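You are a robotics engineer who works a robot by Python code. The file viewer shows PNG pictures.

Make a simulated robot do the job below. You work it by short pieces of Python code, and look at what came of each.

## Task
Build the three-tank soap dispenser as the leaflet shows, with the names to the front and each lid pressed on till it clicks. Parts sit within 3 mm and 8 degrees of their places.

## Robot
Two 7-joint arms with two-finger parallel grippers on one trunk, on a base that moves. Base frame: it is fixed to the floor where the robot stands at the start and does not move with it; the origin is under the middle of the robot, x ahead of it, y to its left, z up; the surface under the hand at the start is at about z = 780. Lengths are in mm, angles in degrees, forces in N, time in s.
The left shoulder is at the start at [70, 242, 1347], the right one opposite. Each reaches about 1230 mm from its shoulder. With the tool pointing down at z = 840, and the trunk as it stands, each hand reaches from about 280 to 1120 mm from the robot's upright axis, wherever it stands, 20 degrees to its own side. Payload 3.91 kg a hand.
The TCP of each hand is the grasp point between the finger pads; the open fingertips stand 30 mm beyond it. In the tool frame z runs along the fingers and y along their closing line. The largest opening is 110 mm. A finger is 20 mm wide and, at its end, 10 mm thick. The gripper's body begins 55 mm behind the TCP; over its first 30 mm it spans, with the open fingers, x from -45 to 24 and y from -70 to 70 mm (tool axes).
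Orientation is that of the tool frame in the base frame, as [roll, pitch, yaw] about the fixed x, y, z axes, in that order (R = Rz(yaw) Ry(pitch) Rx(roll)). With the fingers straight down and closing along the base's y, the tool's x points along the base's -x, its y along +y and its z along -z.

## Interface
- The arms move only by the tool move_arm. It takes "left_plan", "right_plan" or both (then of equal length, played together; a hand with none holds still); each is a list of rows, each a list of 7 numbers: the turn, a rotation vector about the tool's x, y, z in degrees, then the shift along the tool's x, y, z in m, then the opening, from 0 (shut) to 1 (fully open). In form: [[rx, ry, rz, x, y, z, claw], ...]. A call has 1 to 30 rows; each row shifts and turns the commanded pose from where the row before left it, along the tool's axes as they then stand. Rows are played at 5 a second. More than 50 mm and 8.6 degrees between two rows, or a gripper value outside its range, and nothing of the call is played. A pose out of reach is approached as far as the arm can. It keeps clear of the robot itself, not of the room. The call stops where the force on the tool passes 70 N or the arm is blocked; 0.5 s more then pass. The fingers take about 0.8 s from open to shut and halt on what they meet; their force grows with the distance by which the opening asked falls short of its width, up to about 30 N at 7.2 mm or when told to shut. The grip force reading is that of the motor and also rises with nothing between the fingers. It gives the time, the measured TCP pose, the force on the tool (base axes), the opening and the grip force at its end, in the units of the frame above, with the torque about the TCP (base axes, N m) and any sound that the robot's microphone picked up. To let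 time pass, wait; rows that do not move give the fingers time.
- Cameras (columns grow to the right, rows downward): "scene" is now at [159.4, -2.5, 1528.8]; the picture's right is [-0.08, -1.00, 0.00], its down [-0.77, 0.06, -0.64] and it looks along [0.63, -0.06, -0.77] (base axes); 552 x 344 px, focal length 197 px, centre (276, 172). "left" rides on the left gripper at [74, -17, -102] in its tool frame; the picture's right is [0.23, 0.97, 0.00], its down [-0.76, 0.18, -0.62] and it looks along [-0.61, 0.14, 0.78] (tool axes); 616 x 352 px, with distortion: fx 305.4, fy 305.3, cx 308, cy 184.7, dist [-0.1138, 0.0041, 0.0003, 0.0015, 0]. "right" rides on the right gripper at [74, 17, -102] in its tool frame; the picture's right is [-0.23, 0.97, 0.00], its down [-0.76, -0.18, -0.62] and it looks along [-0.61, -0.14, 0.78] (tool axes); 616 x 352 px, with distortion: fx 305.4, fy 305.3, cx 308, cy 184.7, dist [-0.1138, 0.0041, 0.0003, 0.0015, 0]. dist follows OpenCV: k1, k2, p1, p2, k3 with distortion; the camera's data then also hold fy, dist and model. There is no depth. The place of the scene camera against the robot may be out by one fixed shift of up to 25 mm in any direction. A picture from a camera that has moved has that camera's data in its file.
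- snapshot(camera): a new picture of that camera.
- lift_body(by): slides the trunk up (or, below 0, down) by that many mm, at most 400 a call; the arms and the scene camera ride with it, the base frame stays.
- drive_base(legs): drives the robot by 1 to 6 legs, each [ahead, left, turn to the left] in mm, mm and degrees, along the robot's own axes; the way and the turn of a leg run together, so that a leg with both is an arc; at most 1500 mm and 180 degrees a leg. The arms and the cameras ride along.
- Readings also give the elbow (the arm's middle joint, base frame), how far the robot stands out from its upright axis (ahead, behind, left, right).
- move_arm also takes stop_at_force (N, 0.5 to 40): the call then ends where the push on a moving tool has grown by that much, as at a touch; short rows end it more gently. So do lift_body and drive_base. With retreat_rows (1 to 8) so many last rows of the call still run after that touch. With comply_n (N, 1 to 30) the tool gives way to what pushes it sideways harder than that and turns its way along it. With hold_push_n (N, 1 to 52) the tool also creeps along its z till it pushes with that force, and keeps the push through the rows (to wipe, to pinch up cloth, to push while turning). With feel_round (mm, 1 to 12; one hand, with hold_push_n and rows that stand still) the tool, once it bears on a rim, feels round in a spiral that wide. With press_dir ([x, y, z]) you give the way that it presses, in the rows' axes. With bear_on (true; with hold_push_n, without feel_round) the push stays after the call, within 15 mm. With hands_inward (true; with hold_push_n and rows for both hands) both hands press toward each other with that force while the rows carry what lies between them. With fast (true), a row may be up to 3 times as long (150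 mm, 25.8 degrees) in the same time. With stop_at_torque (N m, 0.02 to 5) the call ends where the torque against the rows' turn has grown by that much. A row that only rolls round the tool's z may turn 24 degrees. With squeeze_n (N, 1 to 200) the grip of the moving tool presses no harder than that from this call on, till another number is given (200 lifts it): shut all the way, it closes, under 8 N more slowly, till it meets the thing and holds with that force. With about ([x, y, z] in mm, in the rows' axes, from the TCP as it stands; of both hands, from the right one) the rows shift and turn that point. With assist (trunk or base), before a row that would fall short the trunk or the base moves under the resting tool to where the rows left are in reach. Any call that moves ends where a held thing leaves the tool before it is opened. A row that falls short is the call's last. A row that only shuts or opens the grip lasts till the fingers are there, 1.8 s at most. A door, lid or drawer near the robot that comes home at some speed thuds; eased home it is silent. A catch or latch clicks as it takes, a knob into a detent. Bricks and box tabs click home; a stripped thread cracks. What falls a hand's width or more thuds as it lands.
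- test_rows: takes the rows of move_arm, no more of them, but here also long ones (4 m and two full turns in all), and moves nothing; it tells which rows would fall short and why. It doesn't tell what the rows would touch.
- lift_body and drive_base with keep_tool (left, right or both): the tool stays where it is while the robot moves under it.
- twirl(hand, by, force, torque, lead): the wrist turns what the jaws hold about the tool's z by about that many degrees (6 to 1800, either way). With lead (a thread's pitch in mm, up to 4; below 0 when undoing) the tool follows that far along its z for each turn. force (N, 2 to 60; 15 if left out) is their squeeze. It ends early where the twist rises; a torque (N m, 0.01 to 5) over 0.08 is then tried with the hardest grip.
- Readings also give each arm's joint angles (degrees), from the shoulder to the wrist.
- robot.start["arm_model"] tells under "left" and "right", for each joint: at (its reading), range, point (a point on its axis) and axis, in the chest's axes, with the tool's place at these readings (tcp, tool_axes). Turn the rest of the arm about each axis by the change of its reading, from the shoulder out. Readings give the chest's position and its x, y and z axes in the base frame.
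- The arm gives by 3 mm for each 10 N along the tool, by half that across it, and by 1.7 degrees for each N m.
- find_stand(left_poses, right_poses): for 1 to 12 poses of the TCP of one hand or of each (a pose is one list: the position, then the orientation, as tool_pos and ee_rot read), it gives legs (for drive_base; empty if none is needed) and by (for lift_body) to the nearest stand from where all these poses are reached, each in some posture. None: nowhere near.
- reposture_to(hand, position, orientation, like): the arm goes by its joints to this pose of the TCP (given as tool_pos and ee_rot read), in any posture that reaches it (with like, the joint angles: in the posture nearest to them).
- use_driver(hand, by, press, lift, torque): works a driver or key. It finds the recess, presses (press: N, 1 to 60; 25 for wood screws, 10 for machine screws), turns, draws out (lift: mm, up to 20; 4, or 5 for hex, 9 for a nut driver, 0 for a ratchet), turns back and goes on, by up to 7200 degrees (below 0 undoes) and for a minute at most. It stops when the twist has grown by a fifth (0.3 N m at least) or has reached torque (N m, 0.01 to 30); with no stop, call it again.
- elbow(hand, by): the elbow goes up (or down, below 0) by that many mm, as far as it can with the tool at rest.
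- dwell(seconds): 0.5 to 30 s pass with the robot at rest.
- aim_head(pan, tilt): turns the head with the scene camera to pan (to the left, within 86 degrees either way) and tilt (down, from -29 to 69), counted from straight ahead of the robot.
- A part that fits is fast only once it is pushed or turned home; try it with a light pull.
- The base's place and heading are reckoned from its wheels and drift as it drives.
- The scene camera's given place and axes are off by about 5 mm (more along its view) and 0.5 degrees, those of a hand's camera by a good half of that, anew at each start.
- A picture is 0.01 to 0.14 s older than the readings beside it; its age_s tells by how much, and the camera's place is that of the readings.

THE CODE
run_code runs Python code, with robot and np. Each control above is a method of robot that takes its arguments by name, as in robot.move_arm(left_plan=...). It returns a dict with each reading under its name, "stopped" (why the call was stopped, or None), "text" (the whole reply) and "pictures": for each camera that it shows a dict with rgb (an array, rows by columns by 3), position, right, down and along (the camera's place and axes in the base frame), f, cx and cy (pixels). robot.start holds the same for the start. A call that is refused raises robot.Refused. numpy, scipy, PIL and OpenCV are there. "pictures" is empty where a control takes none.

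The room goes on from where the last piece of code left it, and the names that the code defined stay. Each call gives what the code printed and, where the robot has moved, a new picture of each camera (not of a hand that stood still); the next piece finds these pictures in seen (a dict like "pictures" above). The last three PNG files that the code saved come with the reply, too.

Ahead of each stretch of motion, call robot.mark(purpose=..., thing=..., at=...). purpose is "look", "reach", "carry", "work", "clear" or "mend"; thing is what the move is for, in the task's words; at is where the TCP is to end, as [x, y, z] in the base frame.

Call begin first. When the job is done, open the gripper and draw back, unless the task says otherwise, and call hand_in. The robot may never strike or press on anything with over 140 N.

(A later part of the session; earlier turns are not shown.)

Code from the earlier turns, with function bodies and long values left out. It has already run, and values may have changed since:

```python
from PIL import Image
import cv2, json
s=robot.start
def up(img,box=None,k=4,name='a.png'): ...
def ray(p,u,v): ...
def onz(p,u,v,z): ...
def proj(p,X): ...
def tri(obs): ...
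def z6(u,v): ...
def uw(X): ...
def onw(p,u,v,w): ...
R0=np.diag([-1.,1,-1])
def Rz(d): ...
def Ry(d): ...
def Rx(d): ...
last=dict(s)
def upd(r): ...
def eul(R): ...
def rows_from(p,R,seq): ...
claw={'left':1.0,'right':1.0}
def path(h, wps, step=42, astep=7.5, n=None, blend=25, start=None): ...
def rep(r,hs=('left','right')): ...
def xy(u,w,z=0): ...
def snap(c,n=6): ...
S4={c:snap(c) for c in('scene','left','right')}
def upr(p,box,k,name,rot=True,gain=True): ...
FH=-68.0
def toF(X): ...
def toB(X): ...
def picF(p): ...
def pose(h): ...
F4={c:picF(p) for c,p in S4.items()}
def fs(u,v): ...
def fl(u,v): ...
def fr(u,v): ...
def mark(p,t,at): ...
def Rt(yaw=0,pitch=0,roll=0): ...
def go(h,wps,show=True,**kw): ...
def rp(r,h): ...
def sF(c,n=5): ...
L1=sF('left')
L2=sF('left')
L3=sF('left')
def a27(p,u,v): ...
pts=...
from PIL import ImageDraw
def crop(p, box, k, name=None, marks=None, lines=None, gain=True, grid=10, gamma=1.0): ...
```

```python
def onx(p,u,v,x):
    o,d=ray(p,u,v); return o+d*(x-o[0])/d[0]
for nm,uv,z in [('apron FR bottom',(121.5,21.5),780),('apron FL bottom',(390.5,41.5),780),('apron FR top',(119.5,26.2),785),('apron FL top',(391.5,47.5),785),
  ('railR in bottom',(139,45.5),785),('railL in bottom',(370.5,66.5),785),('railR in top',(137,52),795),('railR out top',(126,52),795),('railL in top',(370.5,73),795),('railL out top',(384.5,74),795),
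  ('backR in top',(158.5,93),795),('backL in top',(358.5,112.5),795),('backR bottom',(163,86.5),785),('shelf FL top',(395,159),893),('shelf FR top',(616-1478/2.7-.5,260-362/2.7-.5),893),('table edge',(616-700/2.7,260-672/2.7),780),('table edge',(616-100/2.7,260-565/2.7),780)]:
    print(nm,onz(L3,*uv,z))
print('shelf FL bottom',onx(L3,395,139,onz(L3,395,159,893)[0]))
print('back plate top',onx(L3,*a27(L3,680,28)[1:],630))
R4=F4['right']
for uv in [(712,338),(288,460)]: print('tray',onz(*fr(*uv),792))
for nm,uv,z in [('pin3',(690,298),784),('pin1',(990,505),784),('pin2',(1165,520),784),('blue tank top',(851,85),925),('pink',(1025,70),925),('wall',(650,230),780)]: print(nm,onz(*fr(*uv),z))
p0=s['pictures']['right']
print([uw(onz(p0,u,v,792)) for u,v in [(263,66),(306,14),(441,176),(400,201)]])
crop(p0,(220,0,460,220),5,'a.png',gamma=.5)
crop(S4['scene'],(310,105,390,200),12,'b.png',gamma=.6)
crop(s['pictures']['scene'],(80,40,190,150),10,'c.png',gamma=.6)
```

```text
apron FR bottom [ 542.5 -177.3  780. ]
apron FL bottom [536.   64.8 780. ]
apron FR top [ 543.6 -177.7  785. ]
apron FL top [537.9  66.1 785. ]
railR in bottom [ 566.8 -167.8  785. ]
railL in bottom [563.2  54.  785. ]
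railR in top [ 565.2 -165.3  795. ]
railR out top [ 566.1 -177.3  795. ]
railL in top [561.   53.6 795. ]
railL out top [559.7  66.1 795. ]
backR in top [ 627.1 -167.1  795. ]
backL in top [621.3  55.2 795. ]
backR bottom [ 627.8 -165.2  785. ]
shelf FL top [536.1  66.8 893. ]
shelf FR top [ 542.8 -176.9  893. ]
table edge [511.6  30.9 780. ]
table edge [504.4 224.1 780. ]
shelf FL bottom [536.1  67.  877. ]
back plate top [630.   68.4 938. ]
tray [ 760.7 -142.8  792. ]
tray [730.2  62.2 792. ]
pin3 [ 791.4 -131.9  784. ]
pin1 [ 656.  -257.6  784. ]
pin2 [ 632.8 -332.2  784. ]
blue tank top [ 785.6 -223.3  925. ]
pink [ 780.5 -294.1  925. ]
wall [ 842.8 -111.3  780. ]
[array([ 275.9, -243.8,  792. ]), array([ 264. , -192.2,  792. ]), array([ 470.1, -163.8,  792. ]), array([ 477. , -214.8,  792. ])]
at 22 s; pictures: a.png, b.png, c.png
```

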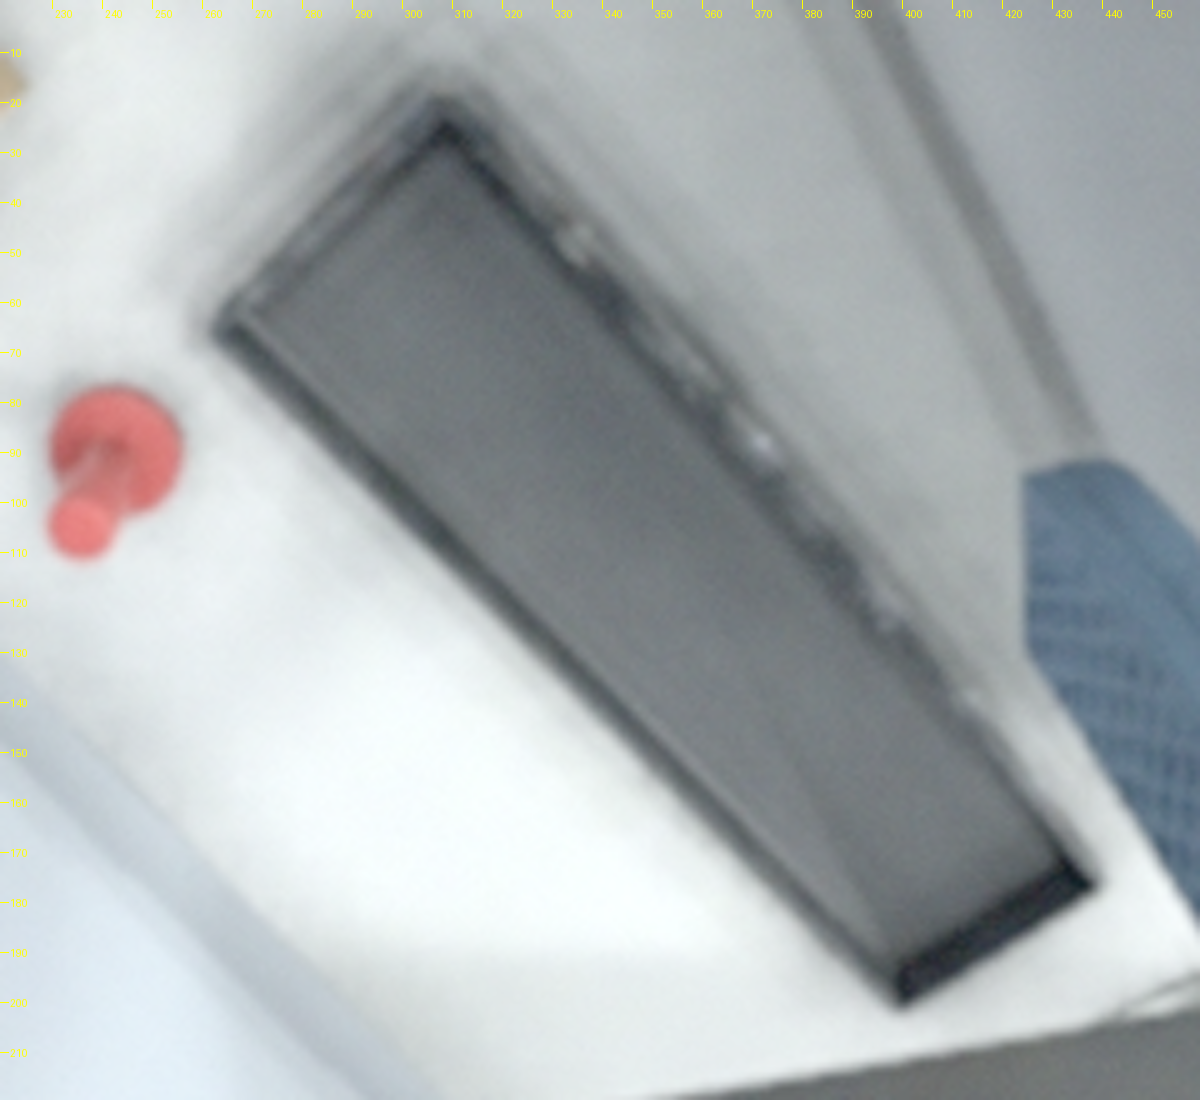

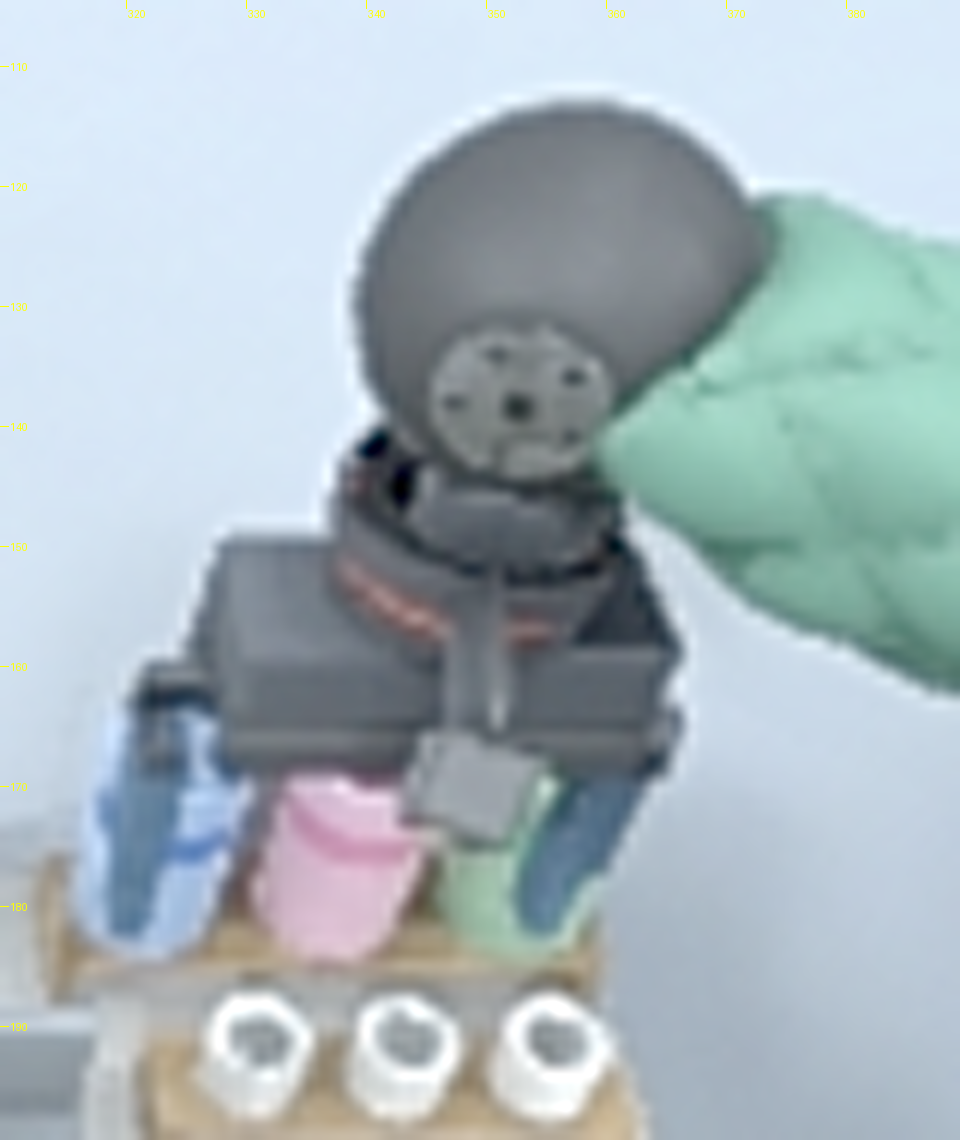

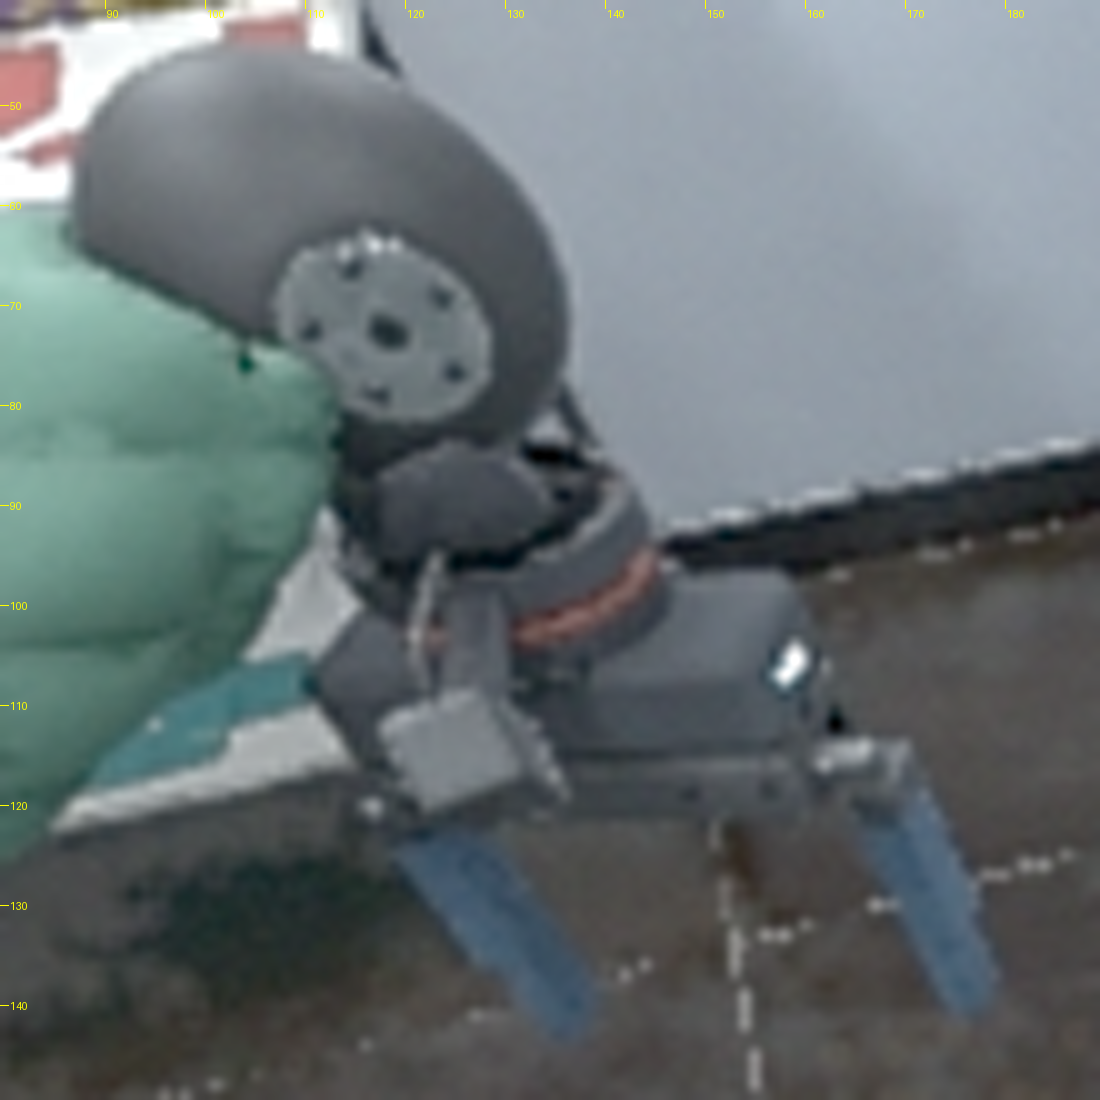

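```python
def rotpic(p,d):
    q=dict(p)
    for k in('position','right','down','along'): q[k]=np.array(p[k])@Rz(d)
    return q
FH=-66.5
L1,L2,L3=[rotpic(p,1.5) for p in(L1,L2,L3)];F4={c:rotpic(p,1.5) for c,p in F4.items()};R4=F4['right']
def go2(wl,wr,show=True,**kw):
    pk={k:kw.pop(k) for k in('step','astep','blend') if k in kw}
    n=max(len(path('left',wl,**pk)),len(path('right',wr,**pk)));assert n<=30,n
    r=upd(robot.move_arm(left_plan=path('left',wl,n=n,**pk),right_plan=path('right',wr,n=n,**pk),**kw));claw['left']=wl[-1][2];claw['right']=wr[-1][2]
    if show: rp(r,'left');rp(r,'right')
    return r
def test(h,wps,**kw): print(robot.test_rows(**{h+'_plan':path(h,wps,**kw)})['text'])
print(onz(R4,616-712/3-.5,250-338/3-.5,792),onz(R4,616-288/3-.5,250-460/3-.5,792),onz(L3,395,159,893),onz(L3,616-1478/2.7-.5,260-362/2.7-.5,893))
wr=[([705,-150,1010],Rt(97,0),.3)]
test('right',wr+[([710,-165,900],Rz(7)@Ry(-8)@Rz(170)@R0,.2),([717,-165,815],Rz(7)@Ry(-8)@Rz(180)@R0,.2)])
mark('reach','drip tray',[717,-165,815])
r=go2([([420,30,905],Rt(-10,33),1)],wr)
R5=sF('right');L4=sF('left');crop(R5,(120,0,480,260),4,'a.png',gamma=.6,grid=20)
```

```text
[ 756.7 -162.7  792. ] [731.6  43.1 792. ] [537.7  52.8 893. ] [ 538. -191.  893.]
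every row is in reach
t=25.9 stop=None left [419.1  32.6 904.7] [ -0.2 -33.4  -9.8] F [-0.1  0.1  0.2] T [0.01, 0.01, 0.06] w 109.8 g 0.2 q [22.9, 37.4, -78.7, 134.9, -2.6, -90.6, 72.3]
  | left joints allow a turn about the tool's z of: [310.0, -160.0]
  | right joints allow a turn about the tool's z of: [220.0, -140.0]
t=25.9 stop=None right [ 704.1 -149.9 1009.9] [ 0.1 -0.2 97. ] F [0.  0.8 0.8] T [-0.01, -0.04, -0.02] w 33.1 g 0.0 q [57.1, 42.3, -72.3, 108.9, 65.5, -92.2, -34.5]
  | left joints allow a turn about the tool's z of: [310.0, -160.0]
  | right joints allow a turn about the tool's z of: [220.0, -140.0]
at 26 s; pictures: scene, right, left, a.png
```

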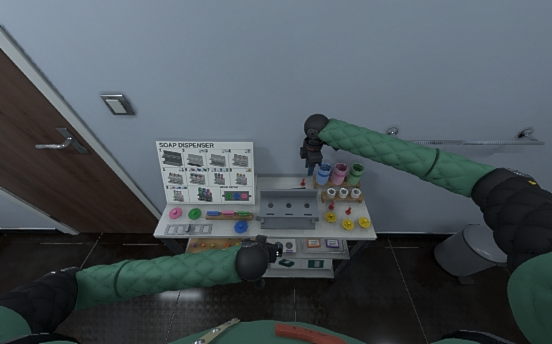

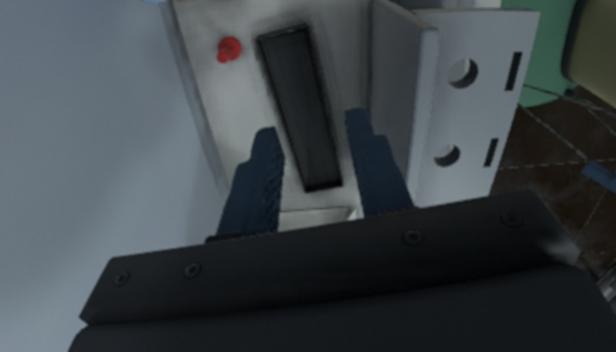

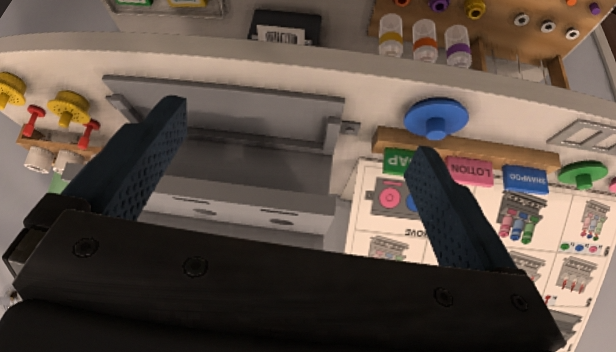

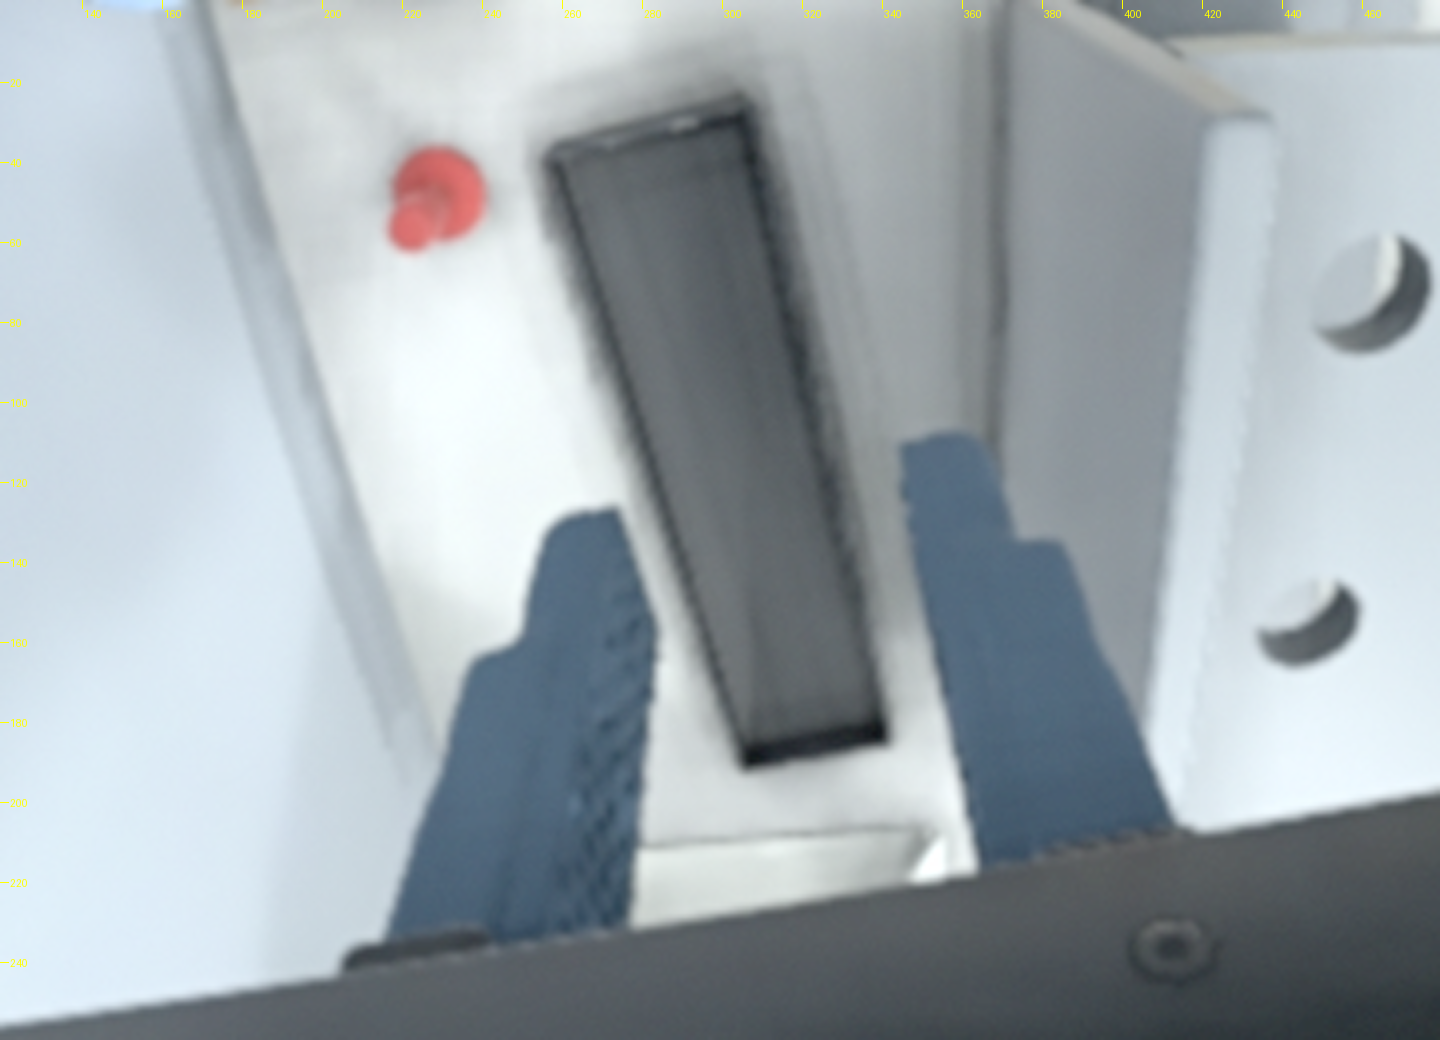

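```python
print(toF(last['right_elbow']),toF(last['left_elbow']))
print(tri([(R5,256.3,37.5),fr(712,338)]),tri([(R5,305.5,191.5),fr(288,460)]))
print('pin3',tri([(R5,229.5,47.5),fr(690,296)]),tri([(R5,222.5,56),fr(680,262)]))
print('holes',tri([(R5,462.5,72.5),fr(636,657)]),tri([(R5,446.5,154.5),fr(395,697)]))
for z in(788,790,792):
    print(z,[onz(R5,u,v,z) for u,v in[(256.3,37.5),(306.5,24.5),(341,185),(305.5,191.5)]])
print('far wall inner bottom',onz(R5,323,182,783),'top',onz(R5,323,188.3,790))
print('back plate top',onz(R5,421,29,938),onz(R5,437.5,28.5,938),'bottom',onz(R5,368,20,780),onz(R5,368,100,780))
crop(R5,(240,10,330,60),14,'a.png',gamma=.5,grid=5);crop(R5,(290,165,360,205),14,'b.png',gamma=.5,grid=5)
```

```text
[ 436.3 -577.  1199.5] [ 251.1  544.1 1008. ]
(array([ 753.2, -163.3,  797.9]), [0.1, 0.1]) (array([727.9,  38. , 796.6]), [1.8, 1.8])
pin3 (array([ 783.4, -154.8,  791.6]), [1.0, 1.0]) (array([ 783.3, -155.4,  822.2]), [0.4, 0.4])
holes (array([ 590.4, -142.7,  890.7]), [0.9, 0.9]) (array([590.8, -68.6, 889.9]), [1.5, 1.5])
788 [array([ 755. , -161.2,  788. ]), array([ 703.9, -167.6,  788. ]), array([679.1,  36.7, 788. ]), array([728.1,  43. , 788. ])]
790 [array([ 754.6, -161.6,  790. ]), array([ 703.8, -168. ,  790. ]), array([679.2,  35.1, 790. ]), array([728. ,  41.3, 790. ])]
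792 [array([ 754.3, -162. ,  792. ]), array([ 703.8, -168.3,  792. ]), array([679.3,  33.4, 792. ]), array([727.8,  39.6, 792. ])]
far wall inner bottom [703.1  32.9 783. ] top [703.7  38.2 790. ]
back plate top [ 640.1 -186.8  938. ] [ 631.1 -186.6  938. ] bottom [ 642.7 -164.6  780. ] [642.7 -78.5 780. ]
at 26 s; pictures: a.png, b.png
```

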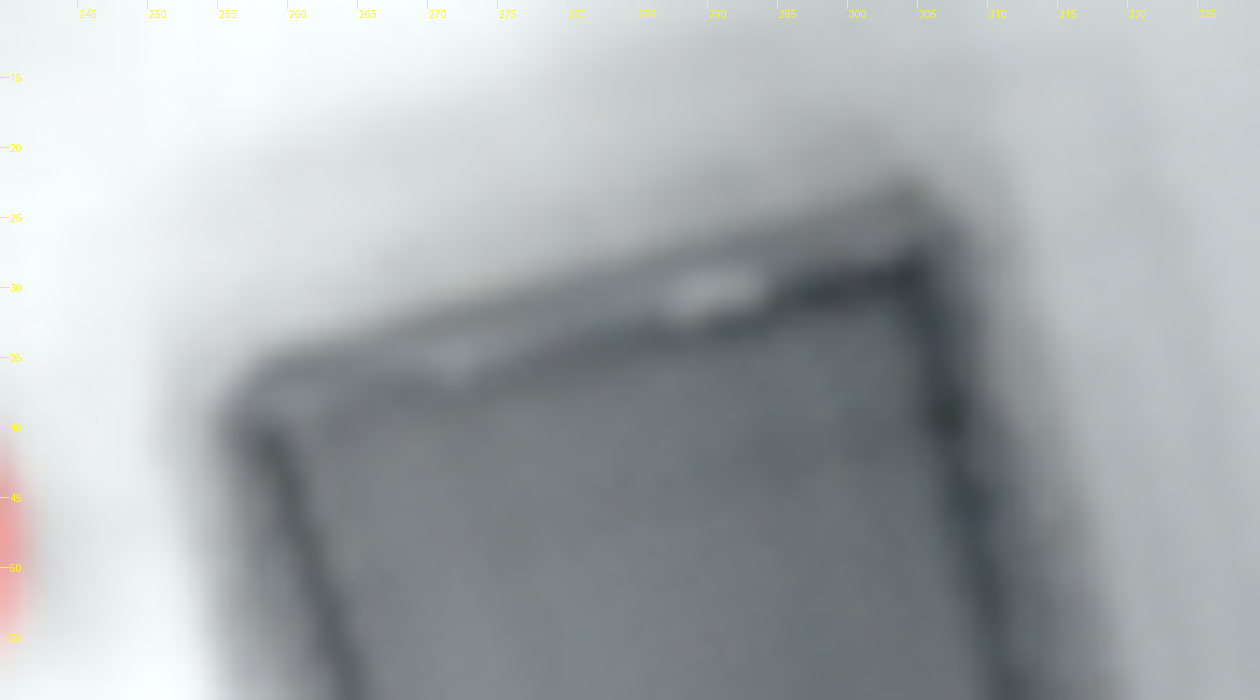

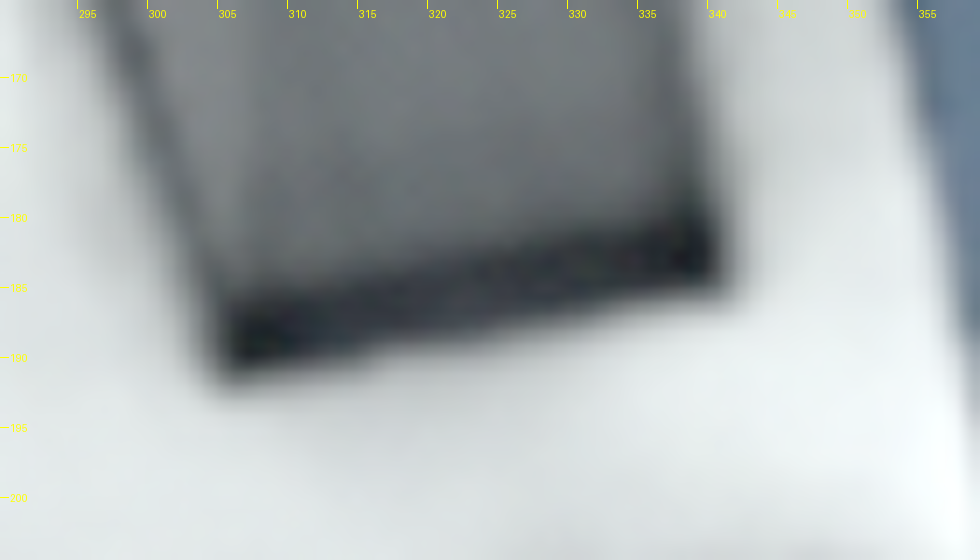

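```python
Rg=Rz(7)@Ry(-8)@Rz(180)@R0
tip=np.array([717.6,-165.4,785.5]);G=tip-30*Rg[:,2];print(G)
r=go('right',[([715,-163,945],Rg,.2),(G+[0,0,32],Rg,.2)])
R6=sF('right');crop(R6,(160,0,460,240),5,'a.png',gamma=.6,grid=20,lines=[[[754.3,-162,792],[703.8,-168.3,792],[679.3,33.4,792],[727.8,39.6,792],[754.3,-162,792]]],marks=[tip+[0,0,6.5]])
```

```text
[ 713.5 -165.9  815.2]
t=30.2 stop=None right [ 714.8 -166.8  849.2] [   0.3    8.2 -173. ] F [ 0.4 -0.3 -0.8] T [0.01, -0.02, 0.03] w 22.5 g 0.1 q [57.3, 42.3, -88.9, 100.9, 53.8, -70.1, -122.1]
  | right joints allow a turn about the tool's z of: [350.0, -60.0]
at 30 s; pictures: scene, right, a.png
```

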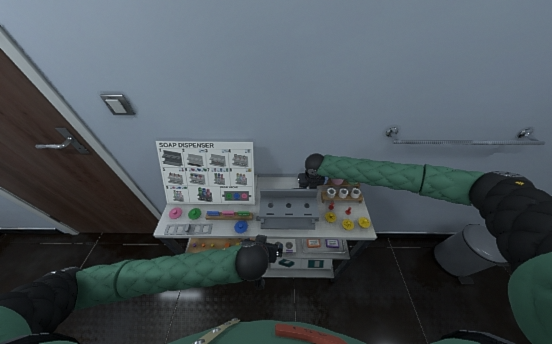

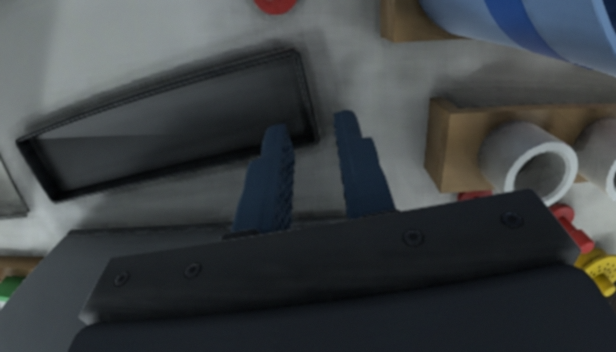

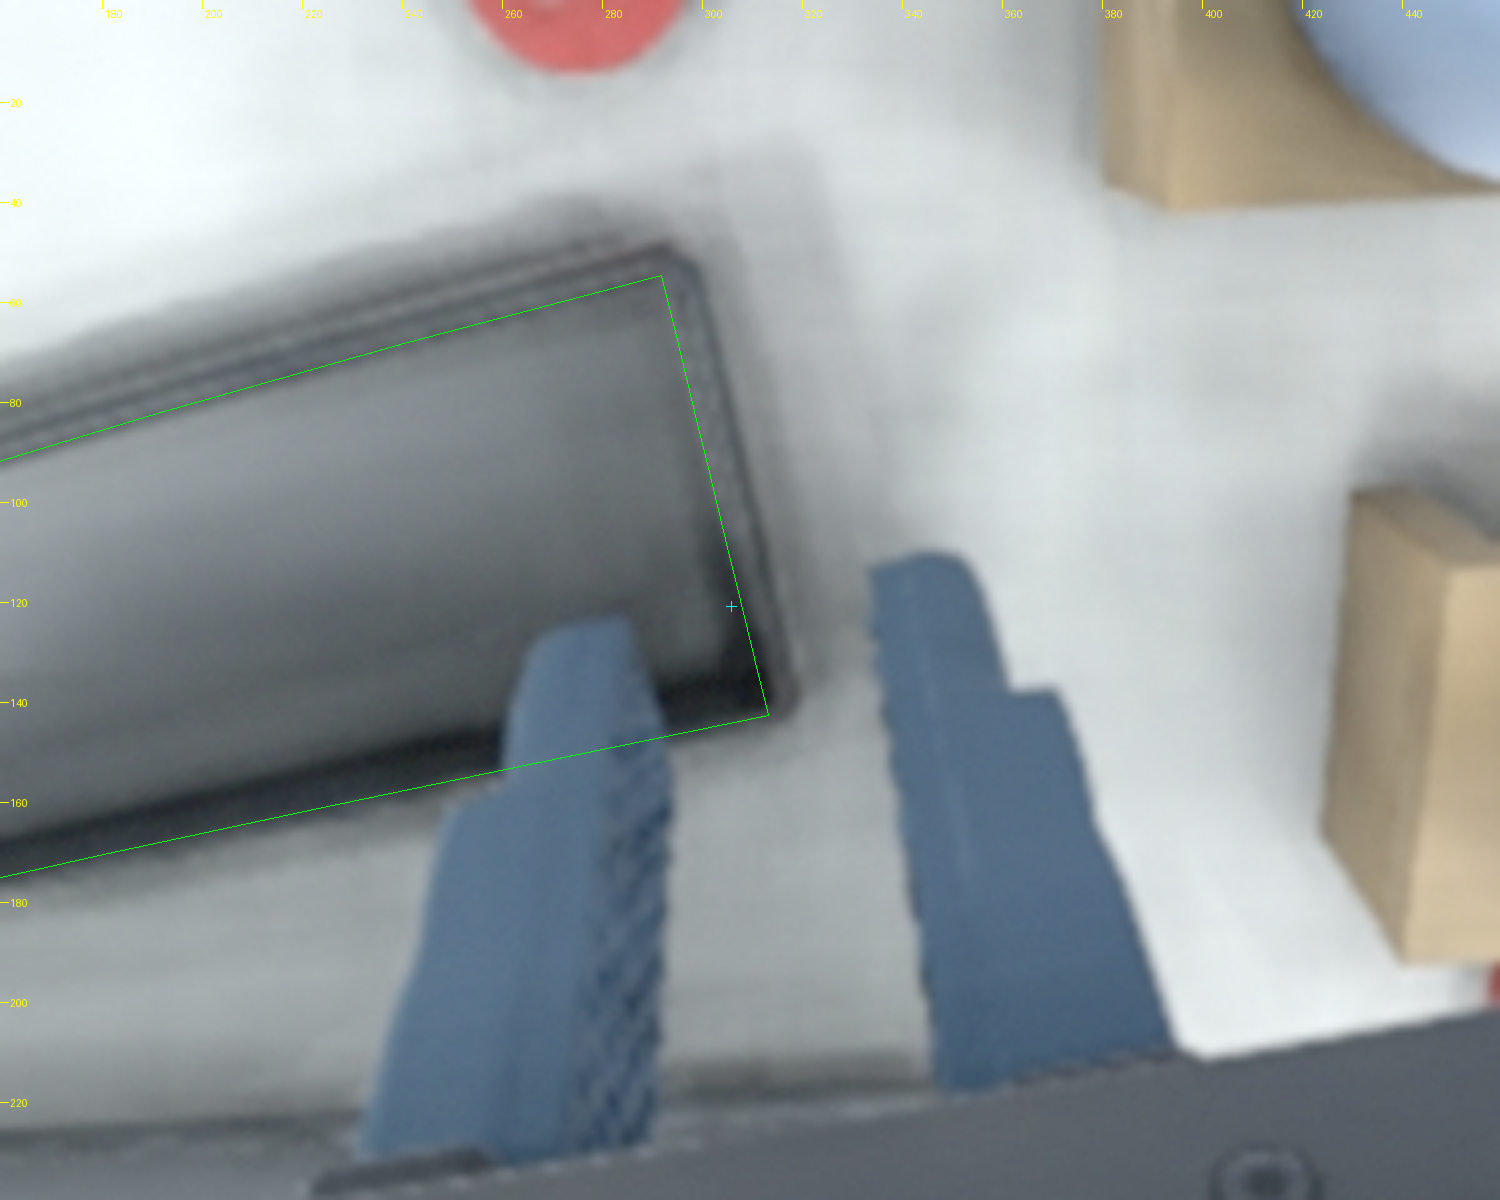

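```python
def toolpts(h,L):
    p,R=pose(h);return p+np.array(L,float)@R.T
p,R=pose('right');print('cam in tool',(R6['position']-p)@R,np.round(R6['right']@R,4).tolist(),np.round(R6['down']@R,4).tolist(),np.round(R6['along']@R,4).tolist())
def camtool(pic,h):
    p,R=pose(h);q=dict(pic);q['position']=(pic['position']-p)@R
    for k in('right','down','along'):q[k]=pic[k]@R
    return q
CT={'right':camtool(R6,'right'),'left':camtool(L4,'left')}
print(CT['left']['position'])
for w,a_,b_ in[(110.2,(203,143),(424,95)),(33.1,(273.7,126.5),(344.8,110.5)),(22.5,(284.7,123),(333.5,113))]:
    print(w,onz(CT['right'],*a_,30),onz(CT['right'],*b_,30))
print(onz(CT['left'],186,98,30),onz(CT['left'],418.5,146.5,30))
for z in (790,792,795): print(z,[onz(R6,u,v,z) for u,v in[(299,52),(319.5,142),(16.5,141.5),(54,202)]])
print(tri([(R6,298,52),(R5,256.3,37.5),fr(712,338)]),tri([(R6,319,142),(R5,307.5,24.5)]),tri([(R6,16.5,141.5),(R5,305,191.5)]),tri([(R6,54,202),(R5,341.5,185.5)]))
crop(R6,(0,110,100,220),10,'a.png',gamma=.5)
crop(R4,(170,70,470,240),5,'b.png',gamma=.5)
crop(L4,(140,70,470,240),5,'c.png',gamma=.5)
```

```text
cam in tool [  72.2   18.2 -101.6] [-0.2272, 0.9739, 0.0008] [-0.7612, -0.1771, -0.6239] [-0.6075, -0.1423, 0.7815]
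[  73.5  -18.4 -102.4]
110.2 [  8.2 -51.3  30. ] [ 8.9 57.6 30. ]
33.1 [  8.5 -13.7  30. ] [ 9.  20.9 30. ]
22.5 [ 9.1 -8.1 30. ] [ 8.9 15.5 30. ]
[  8.  -61.4  30. ] [ 8.1 54.7 30. ]
790 [array([ 755. , -165.8,  790. ]), array([ 703., -172.,  790.]), array([728. ,  40.9, 790. ]), array([676.1,  34.3, 790. ])]
792 [array([ 755.2, -165.9,  792. ]), array([ 703.8, -172. ,  792. ]), array([728.5,  38.3, 792. ]), array([677.3,  31.8, 792. ])]
795 [array([ 755.5, -166.1,  795. ]), array([ 705. , -172.1,  795. ]), array([729.3,  34.4, 795. ]), array([679. ,  28.1, 795. ])]
(array([ 754.7, -163.8,  795. ]), [2.0, 1.5, 0.7]) (array([ 703.4, -170.1,  792.6]), [1.8, 1.8]) (array([728.3,  40.3, 790.7]), [0.3, 0.3]) (array([678.1,  32.3, 792.9]), [1.2, 1.2])
at 30 s; pictures: a.png, b.png, c.png
```

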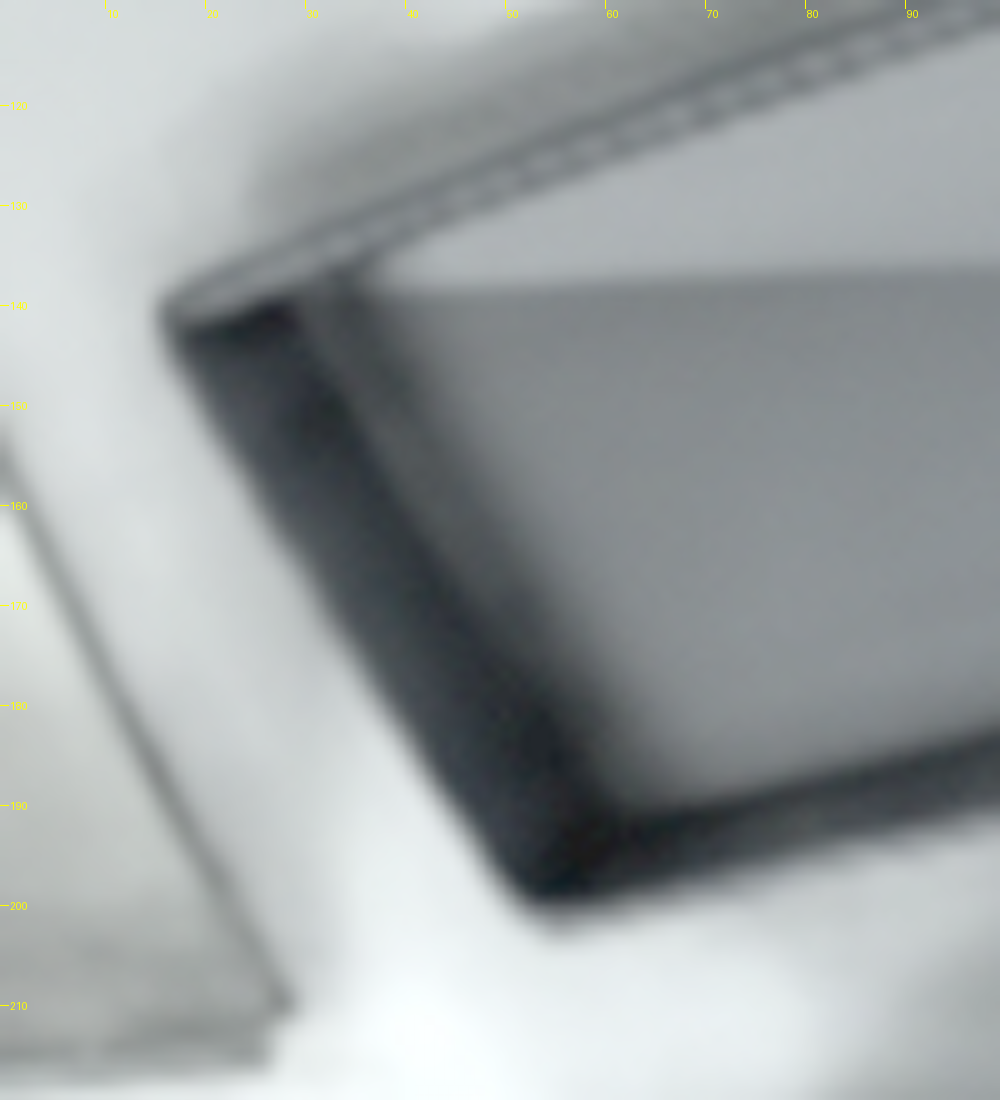

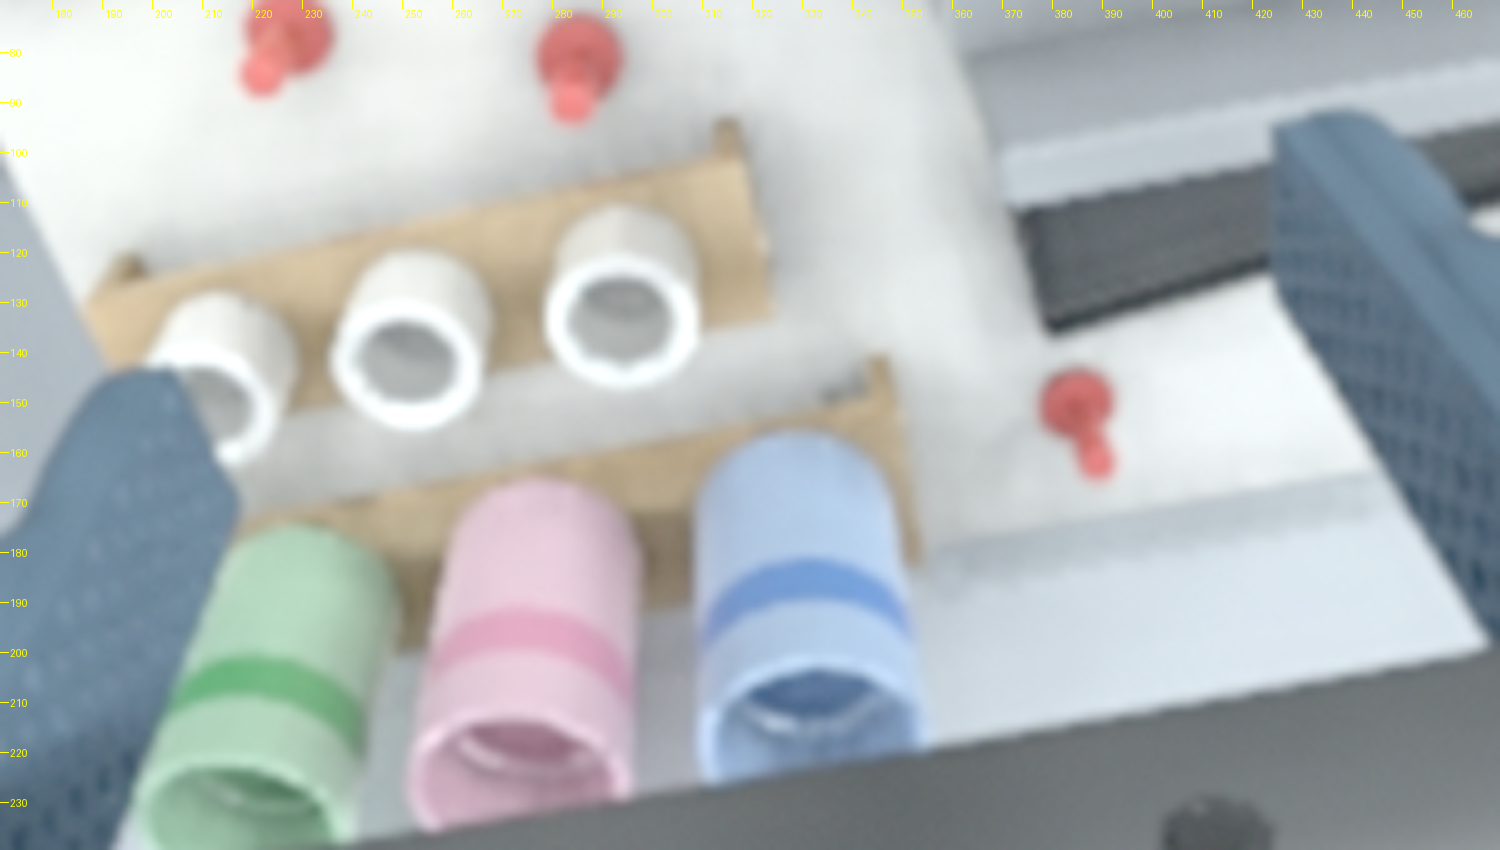

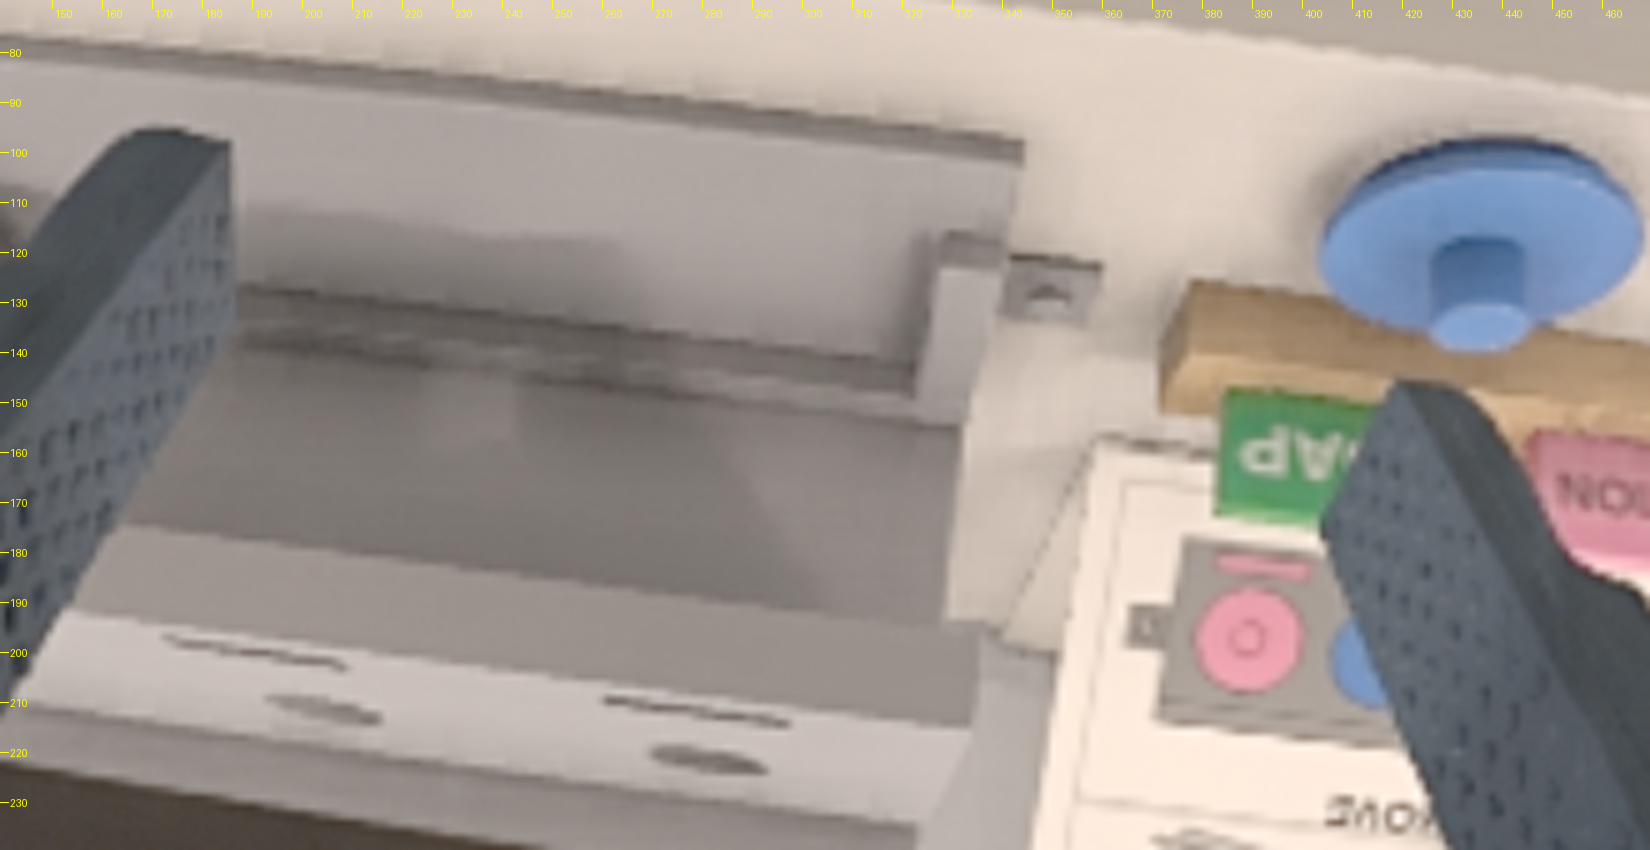

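```python
def grip(h,c,**kw):
    r=upd(robot.move_arm(**{h+'_plan':[[0,0,0,0,0,0,c]]},**kw));claw[h]=c;rp(r,h);return r
r=go('right',[([714.8,-166.3,811],Rg,.15)],stop_at_force=3,step=6)
R7=sF('right');crop(R7,(160,0,460,240),4,'a.png',gamma=.6,grid=20)
```

```text
t=32.6 stop=stopped in row 9 (right hand): the force on the tool changed by as much as was asked; the commanded pose now lies on the row's line, as far along as the tool got right [ 715.4 -164.8  814.9] [  -0.1    8.  -172.9] F [ 0.  -0.4 -0.3] T [-0.03, 0.0, 0.02] w 16.7 g 0.2 q [55.6, 41.0, -89.4, 97.8, 53.0, -67.8, -123.0]
  | right joints allow a turn about the tool's z of: [350.0, -60.0]
  | stopped in row 9 (right hand): the force on the tool changed by as much as was asked; the commanded pose now lies on the row's line, as far along as the tool got
at 33 s; pictures: scene, right, a.png
```

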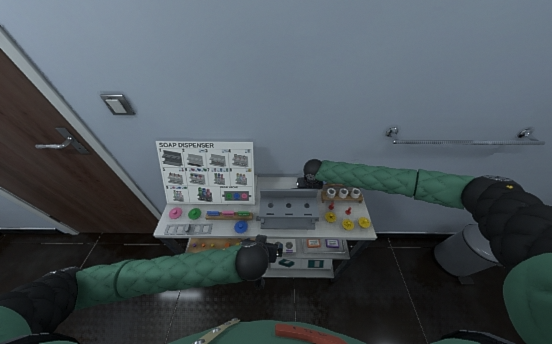

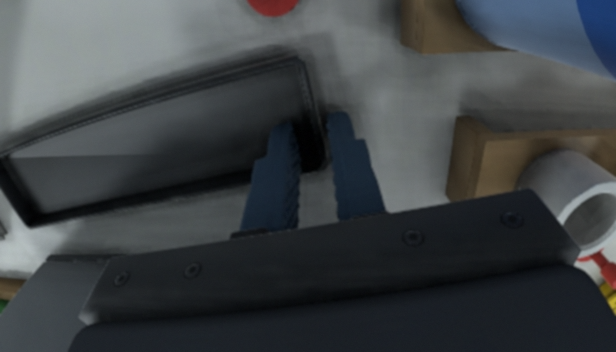

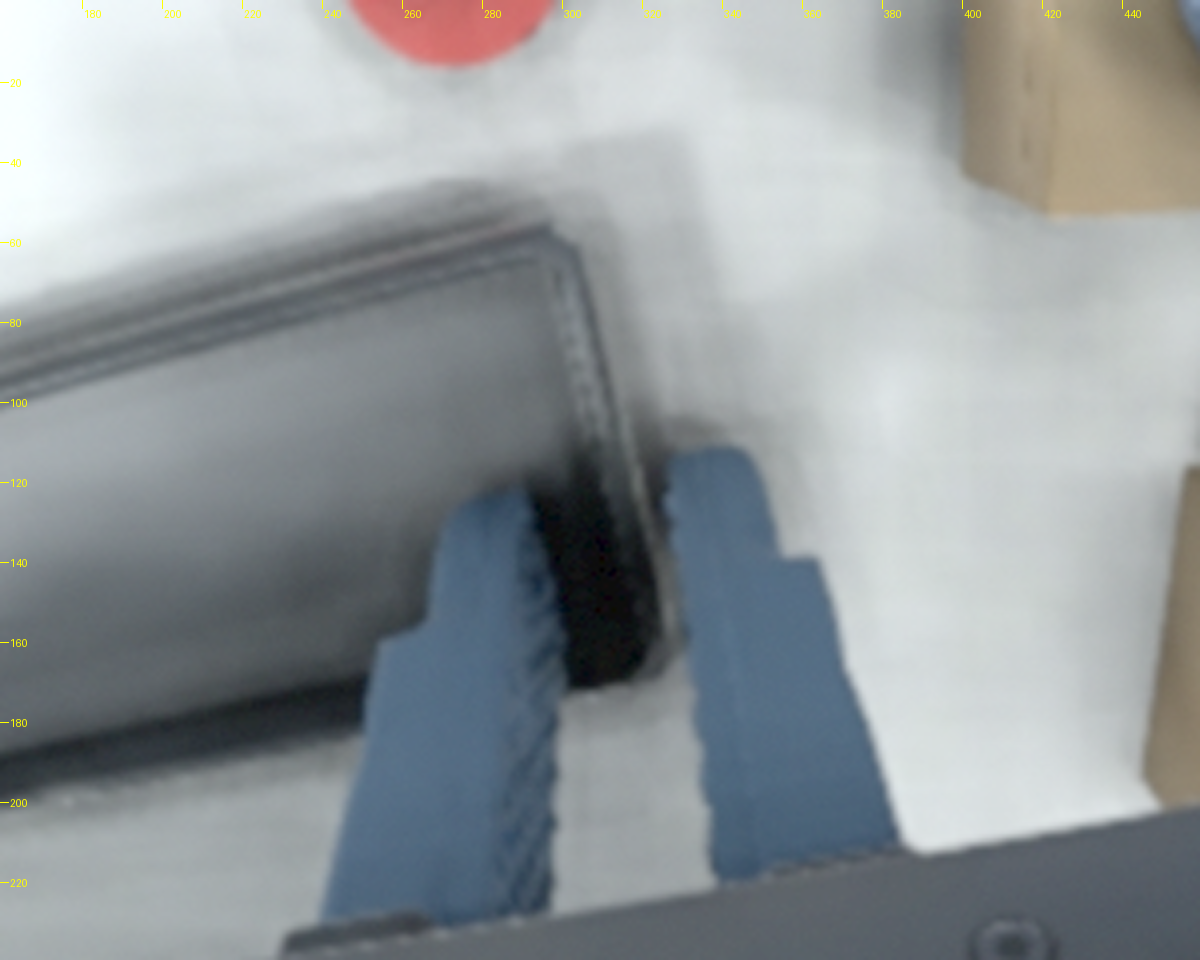

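```python
grip('right',0)
mark('carry','drip tray',[520,-170,815])
p,R=pose('right')
r=go('right',[(p+[0,0,35],Rg,0)],step=12)
R8=sF('right');crop(R8,(0,0,400,260),3.5,'a.png',gamma=.6,grid=20)
```

```text
t=33.1 stop=None right [ 715.2 -165.1  814.9] [  -0.1    8.  -172.9] F [-0.2  0.5  2. ] T [-0.0, -0.08, -0.02] w 1.9 g 30.6 q [55.6, 41.0, -89.4, 97.8, 53.1, -67.7, -123.1]
  | right joints allow a turn about the tool's z of: [350.0, -60.0]
t=34.3 stop=None right [ 715.1 -164.7  849.9] [   0.     7.8 -172.9] F [ 0.1 -0.3 -0.5] T [-0.03, 0.01, 0.03] w 1.9 g 30.1 q [57.2, 42.2, -88.5, 100.8, 54.4, -70.3, -122.5]
  | right joints allow a turn about the tool's z of: [350.0, -60.0]
at 34 s; pictures: scene, right, a.png
```

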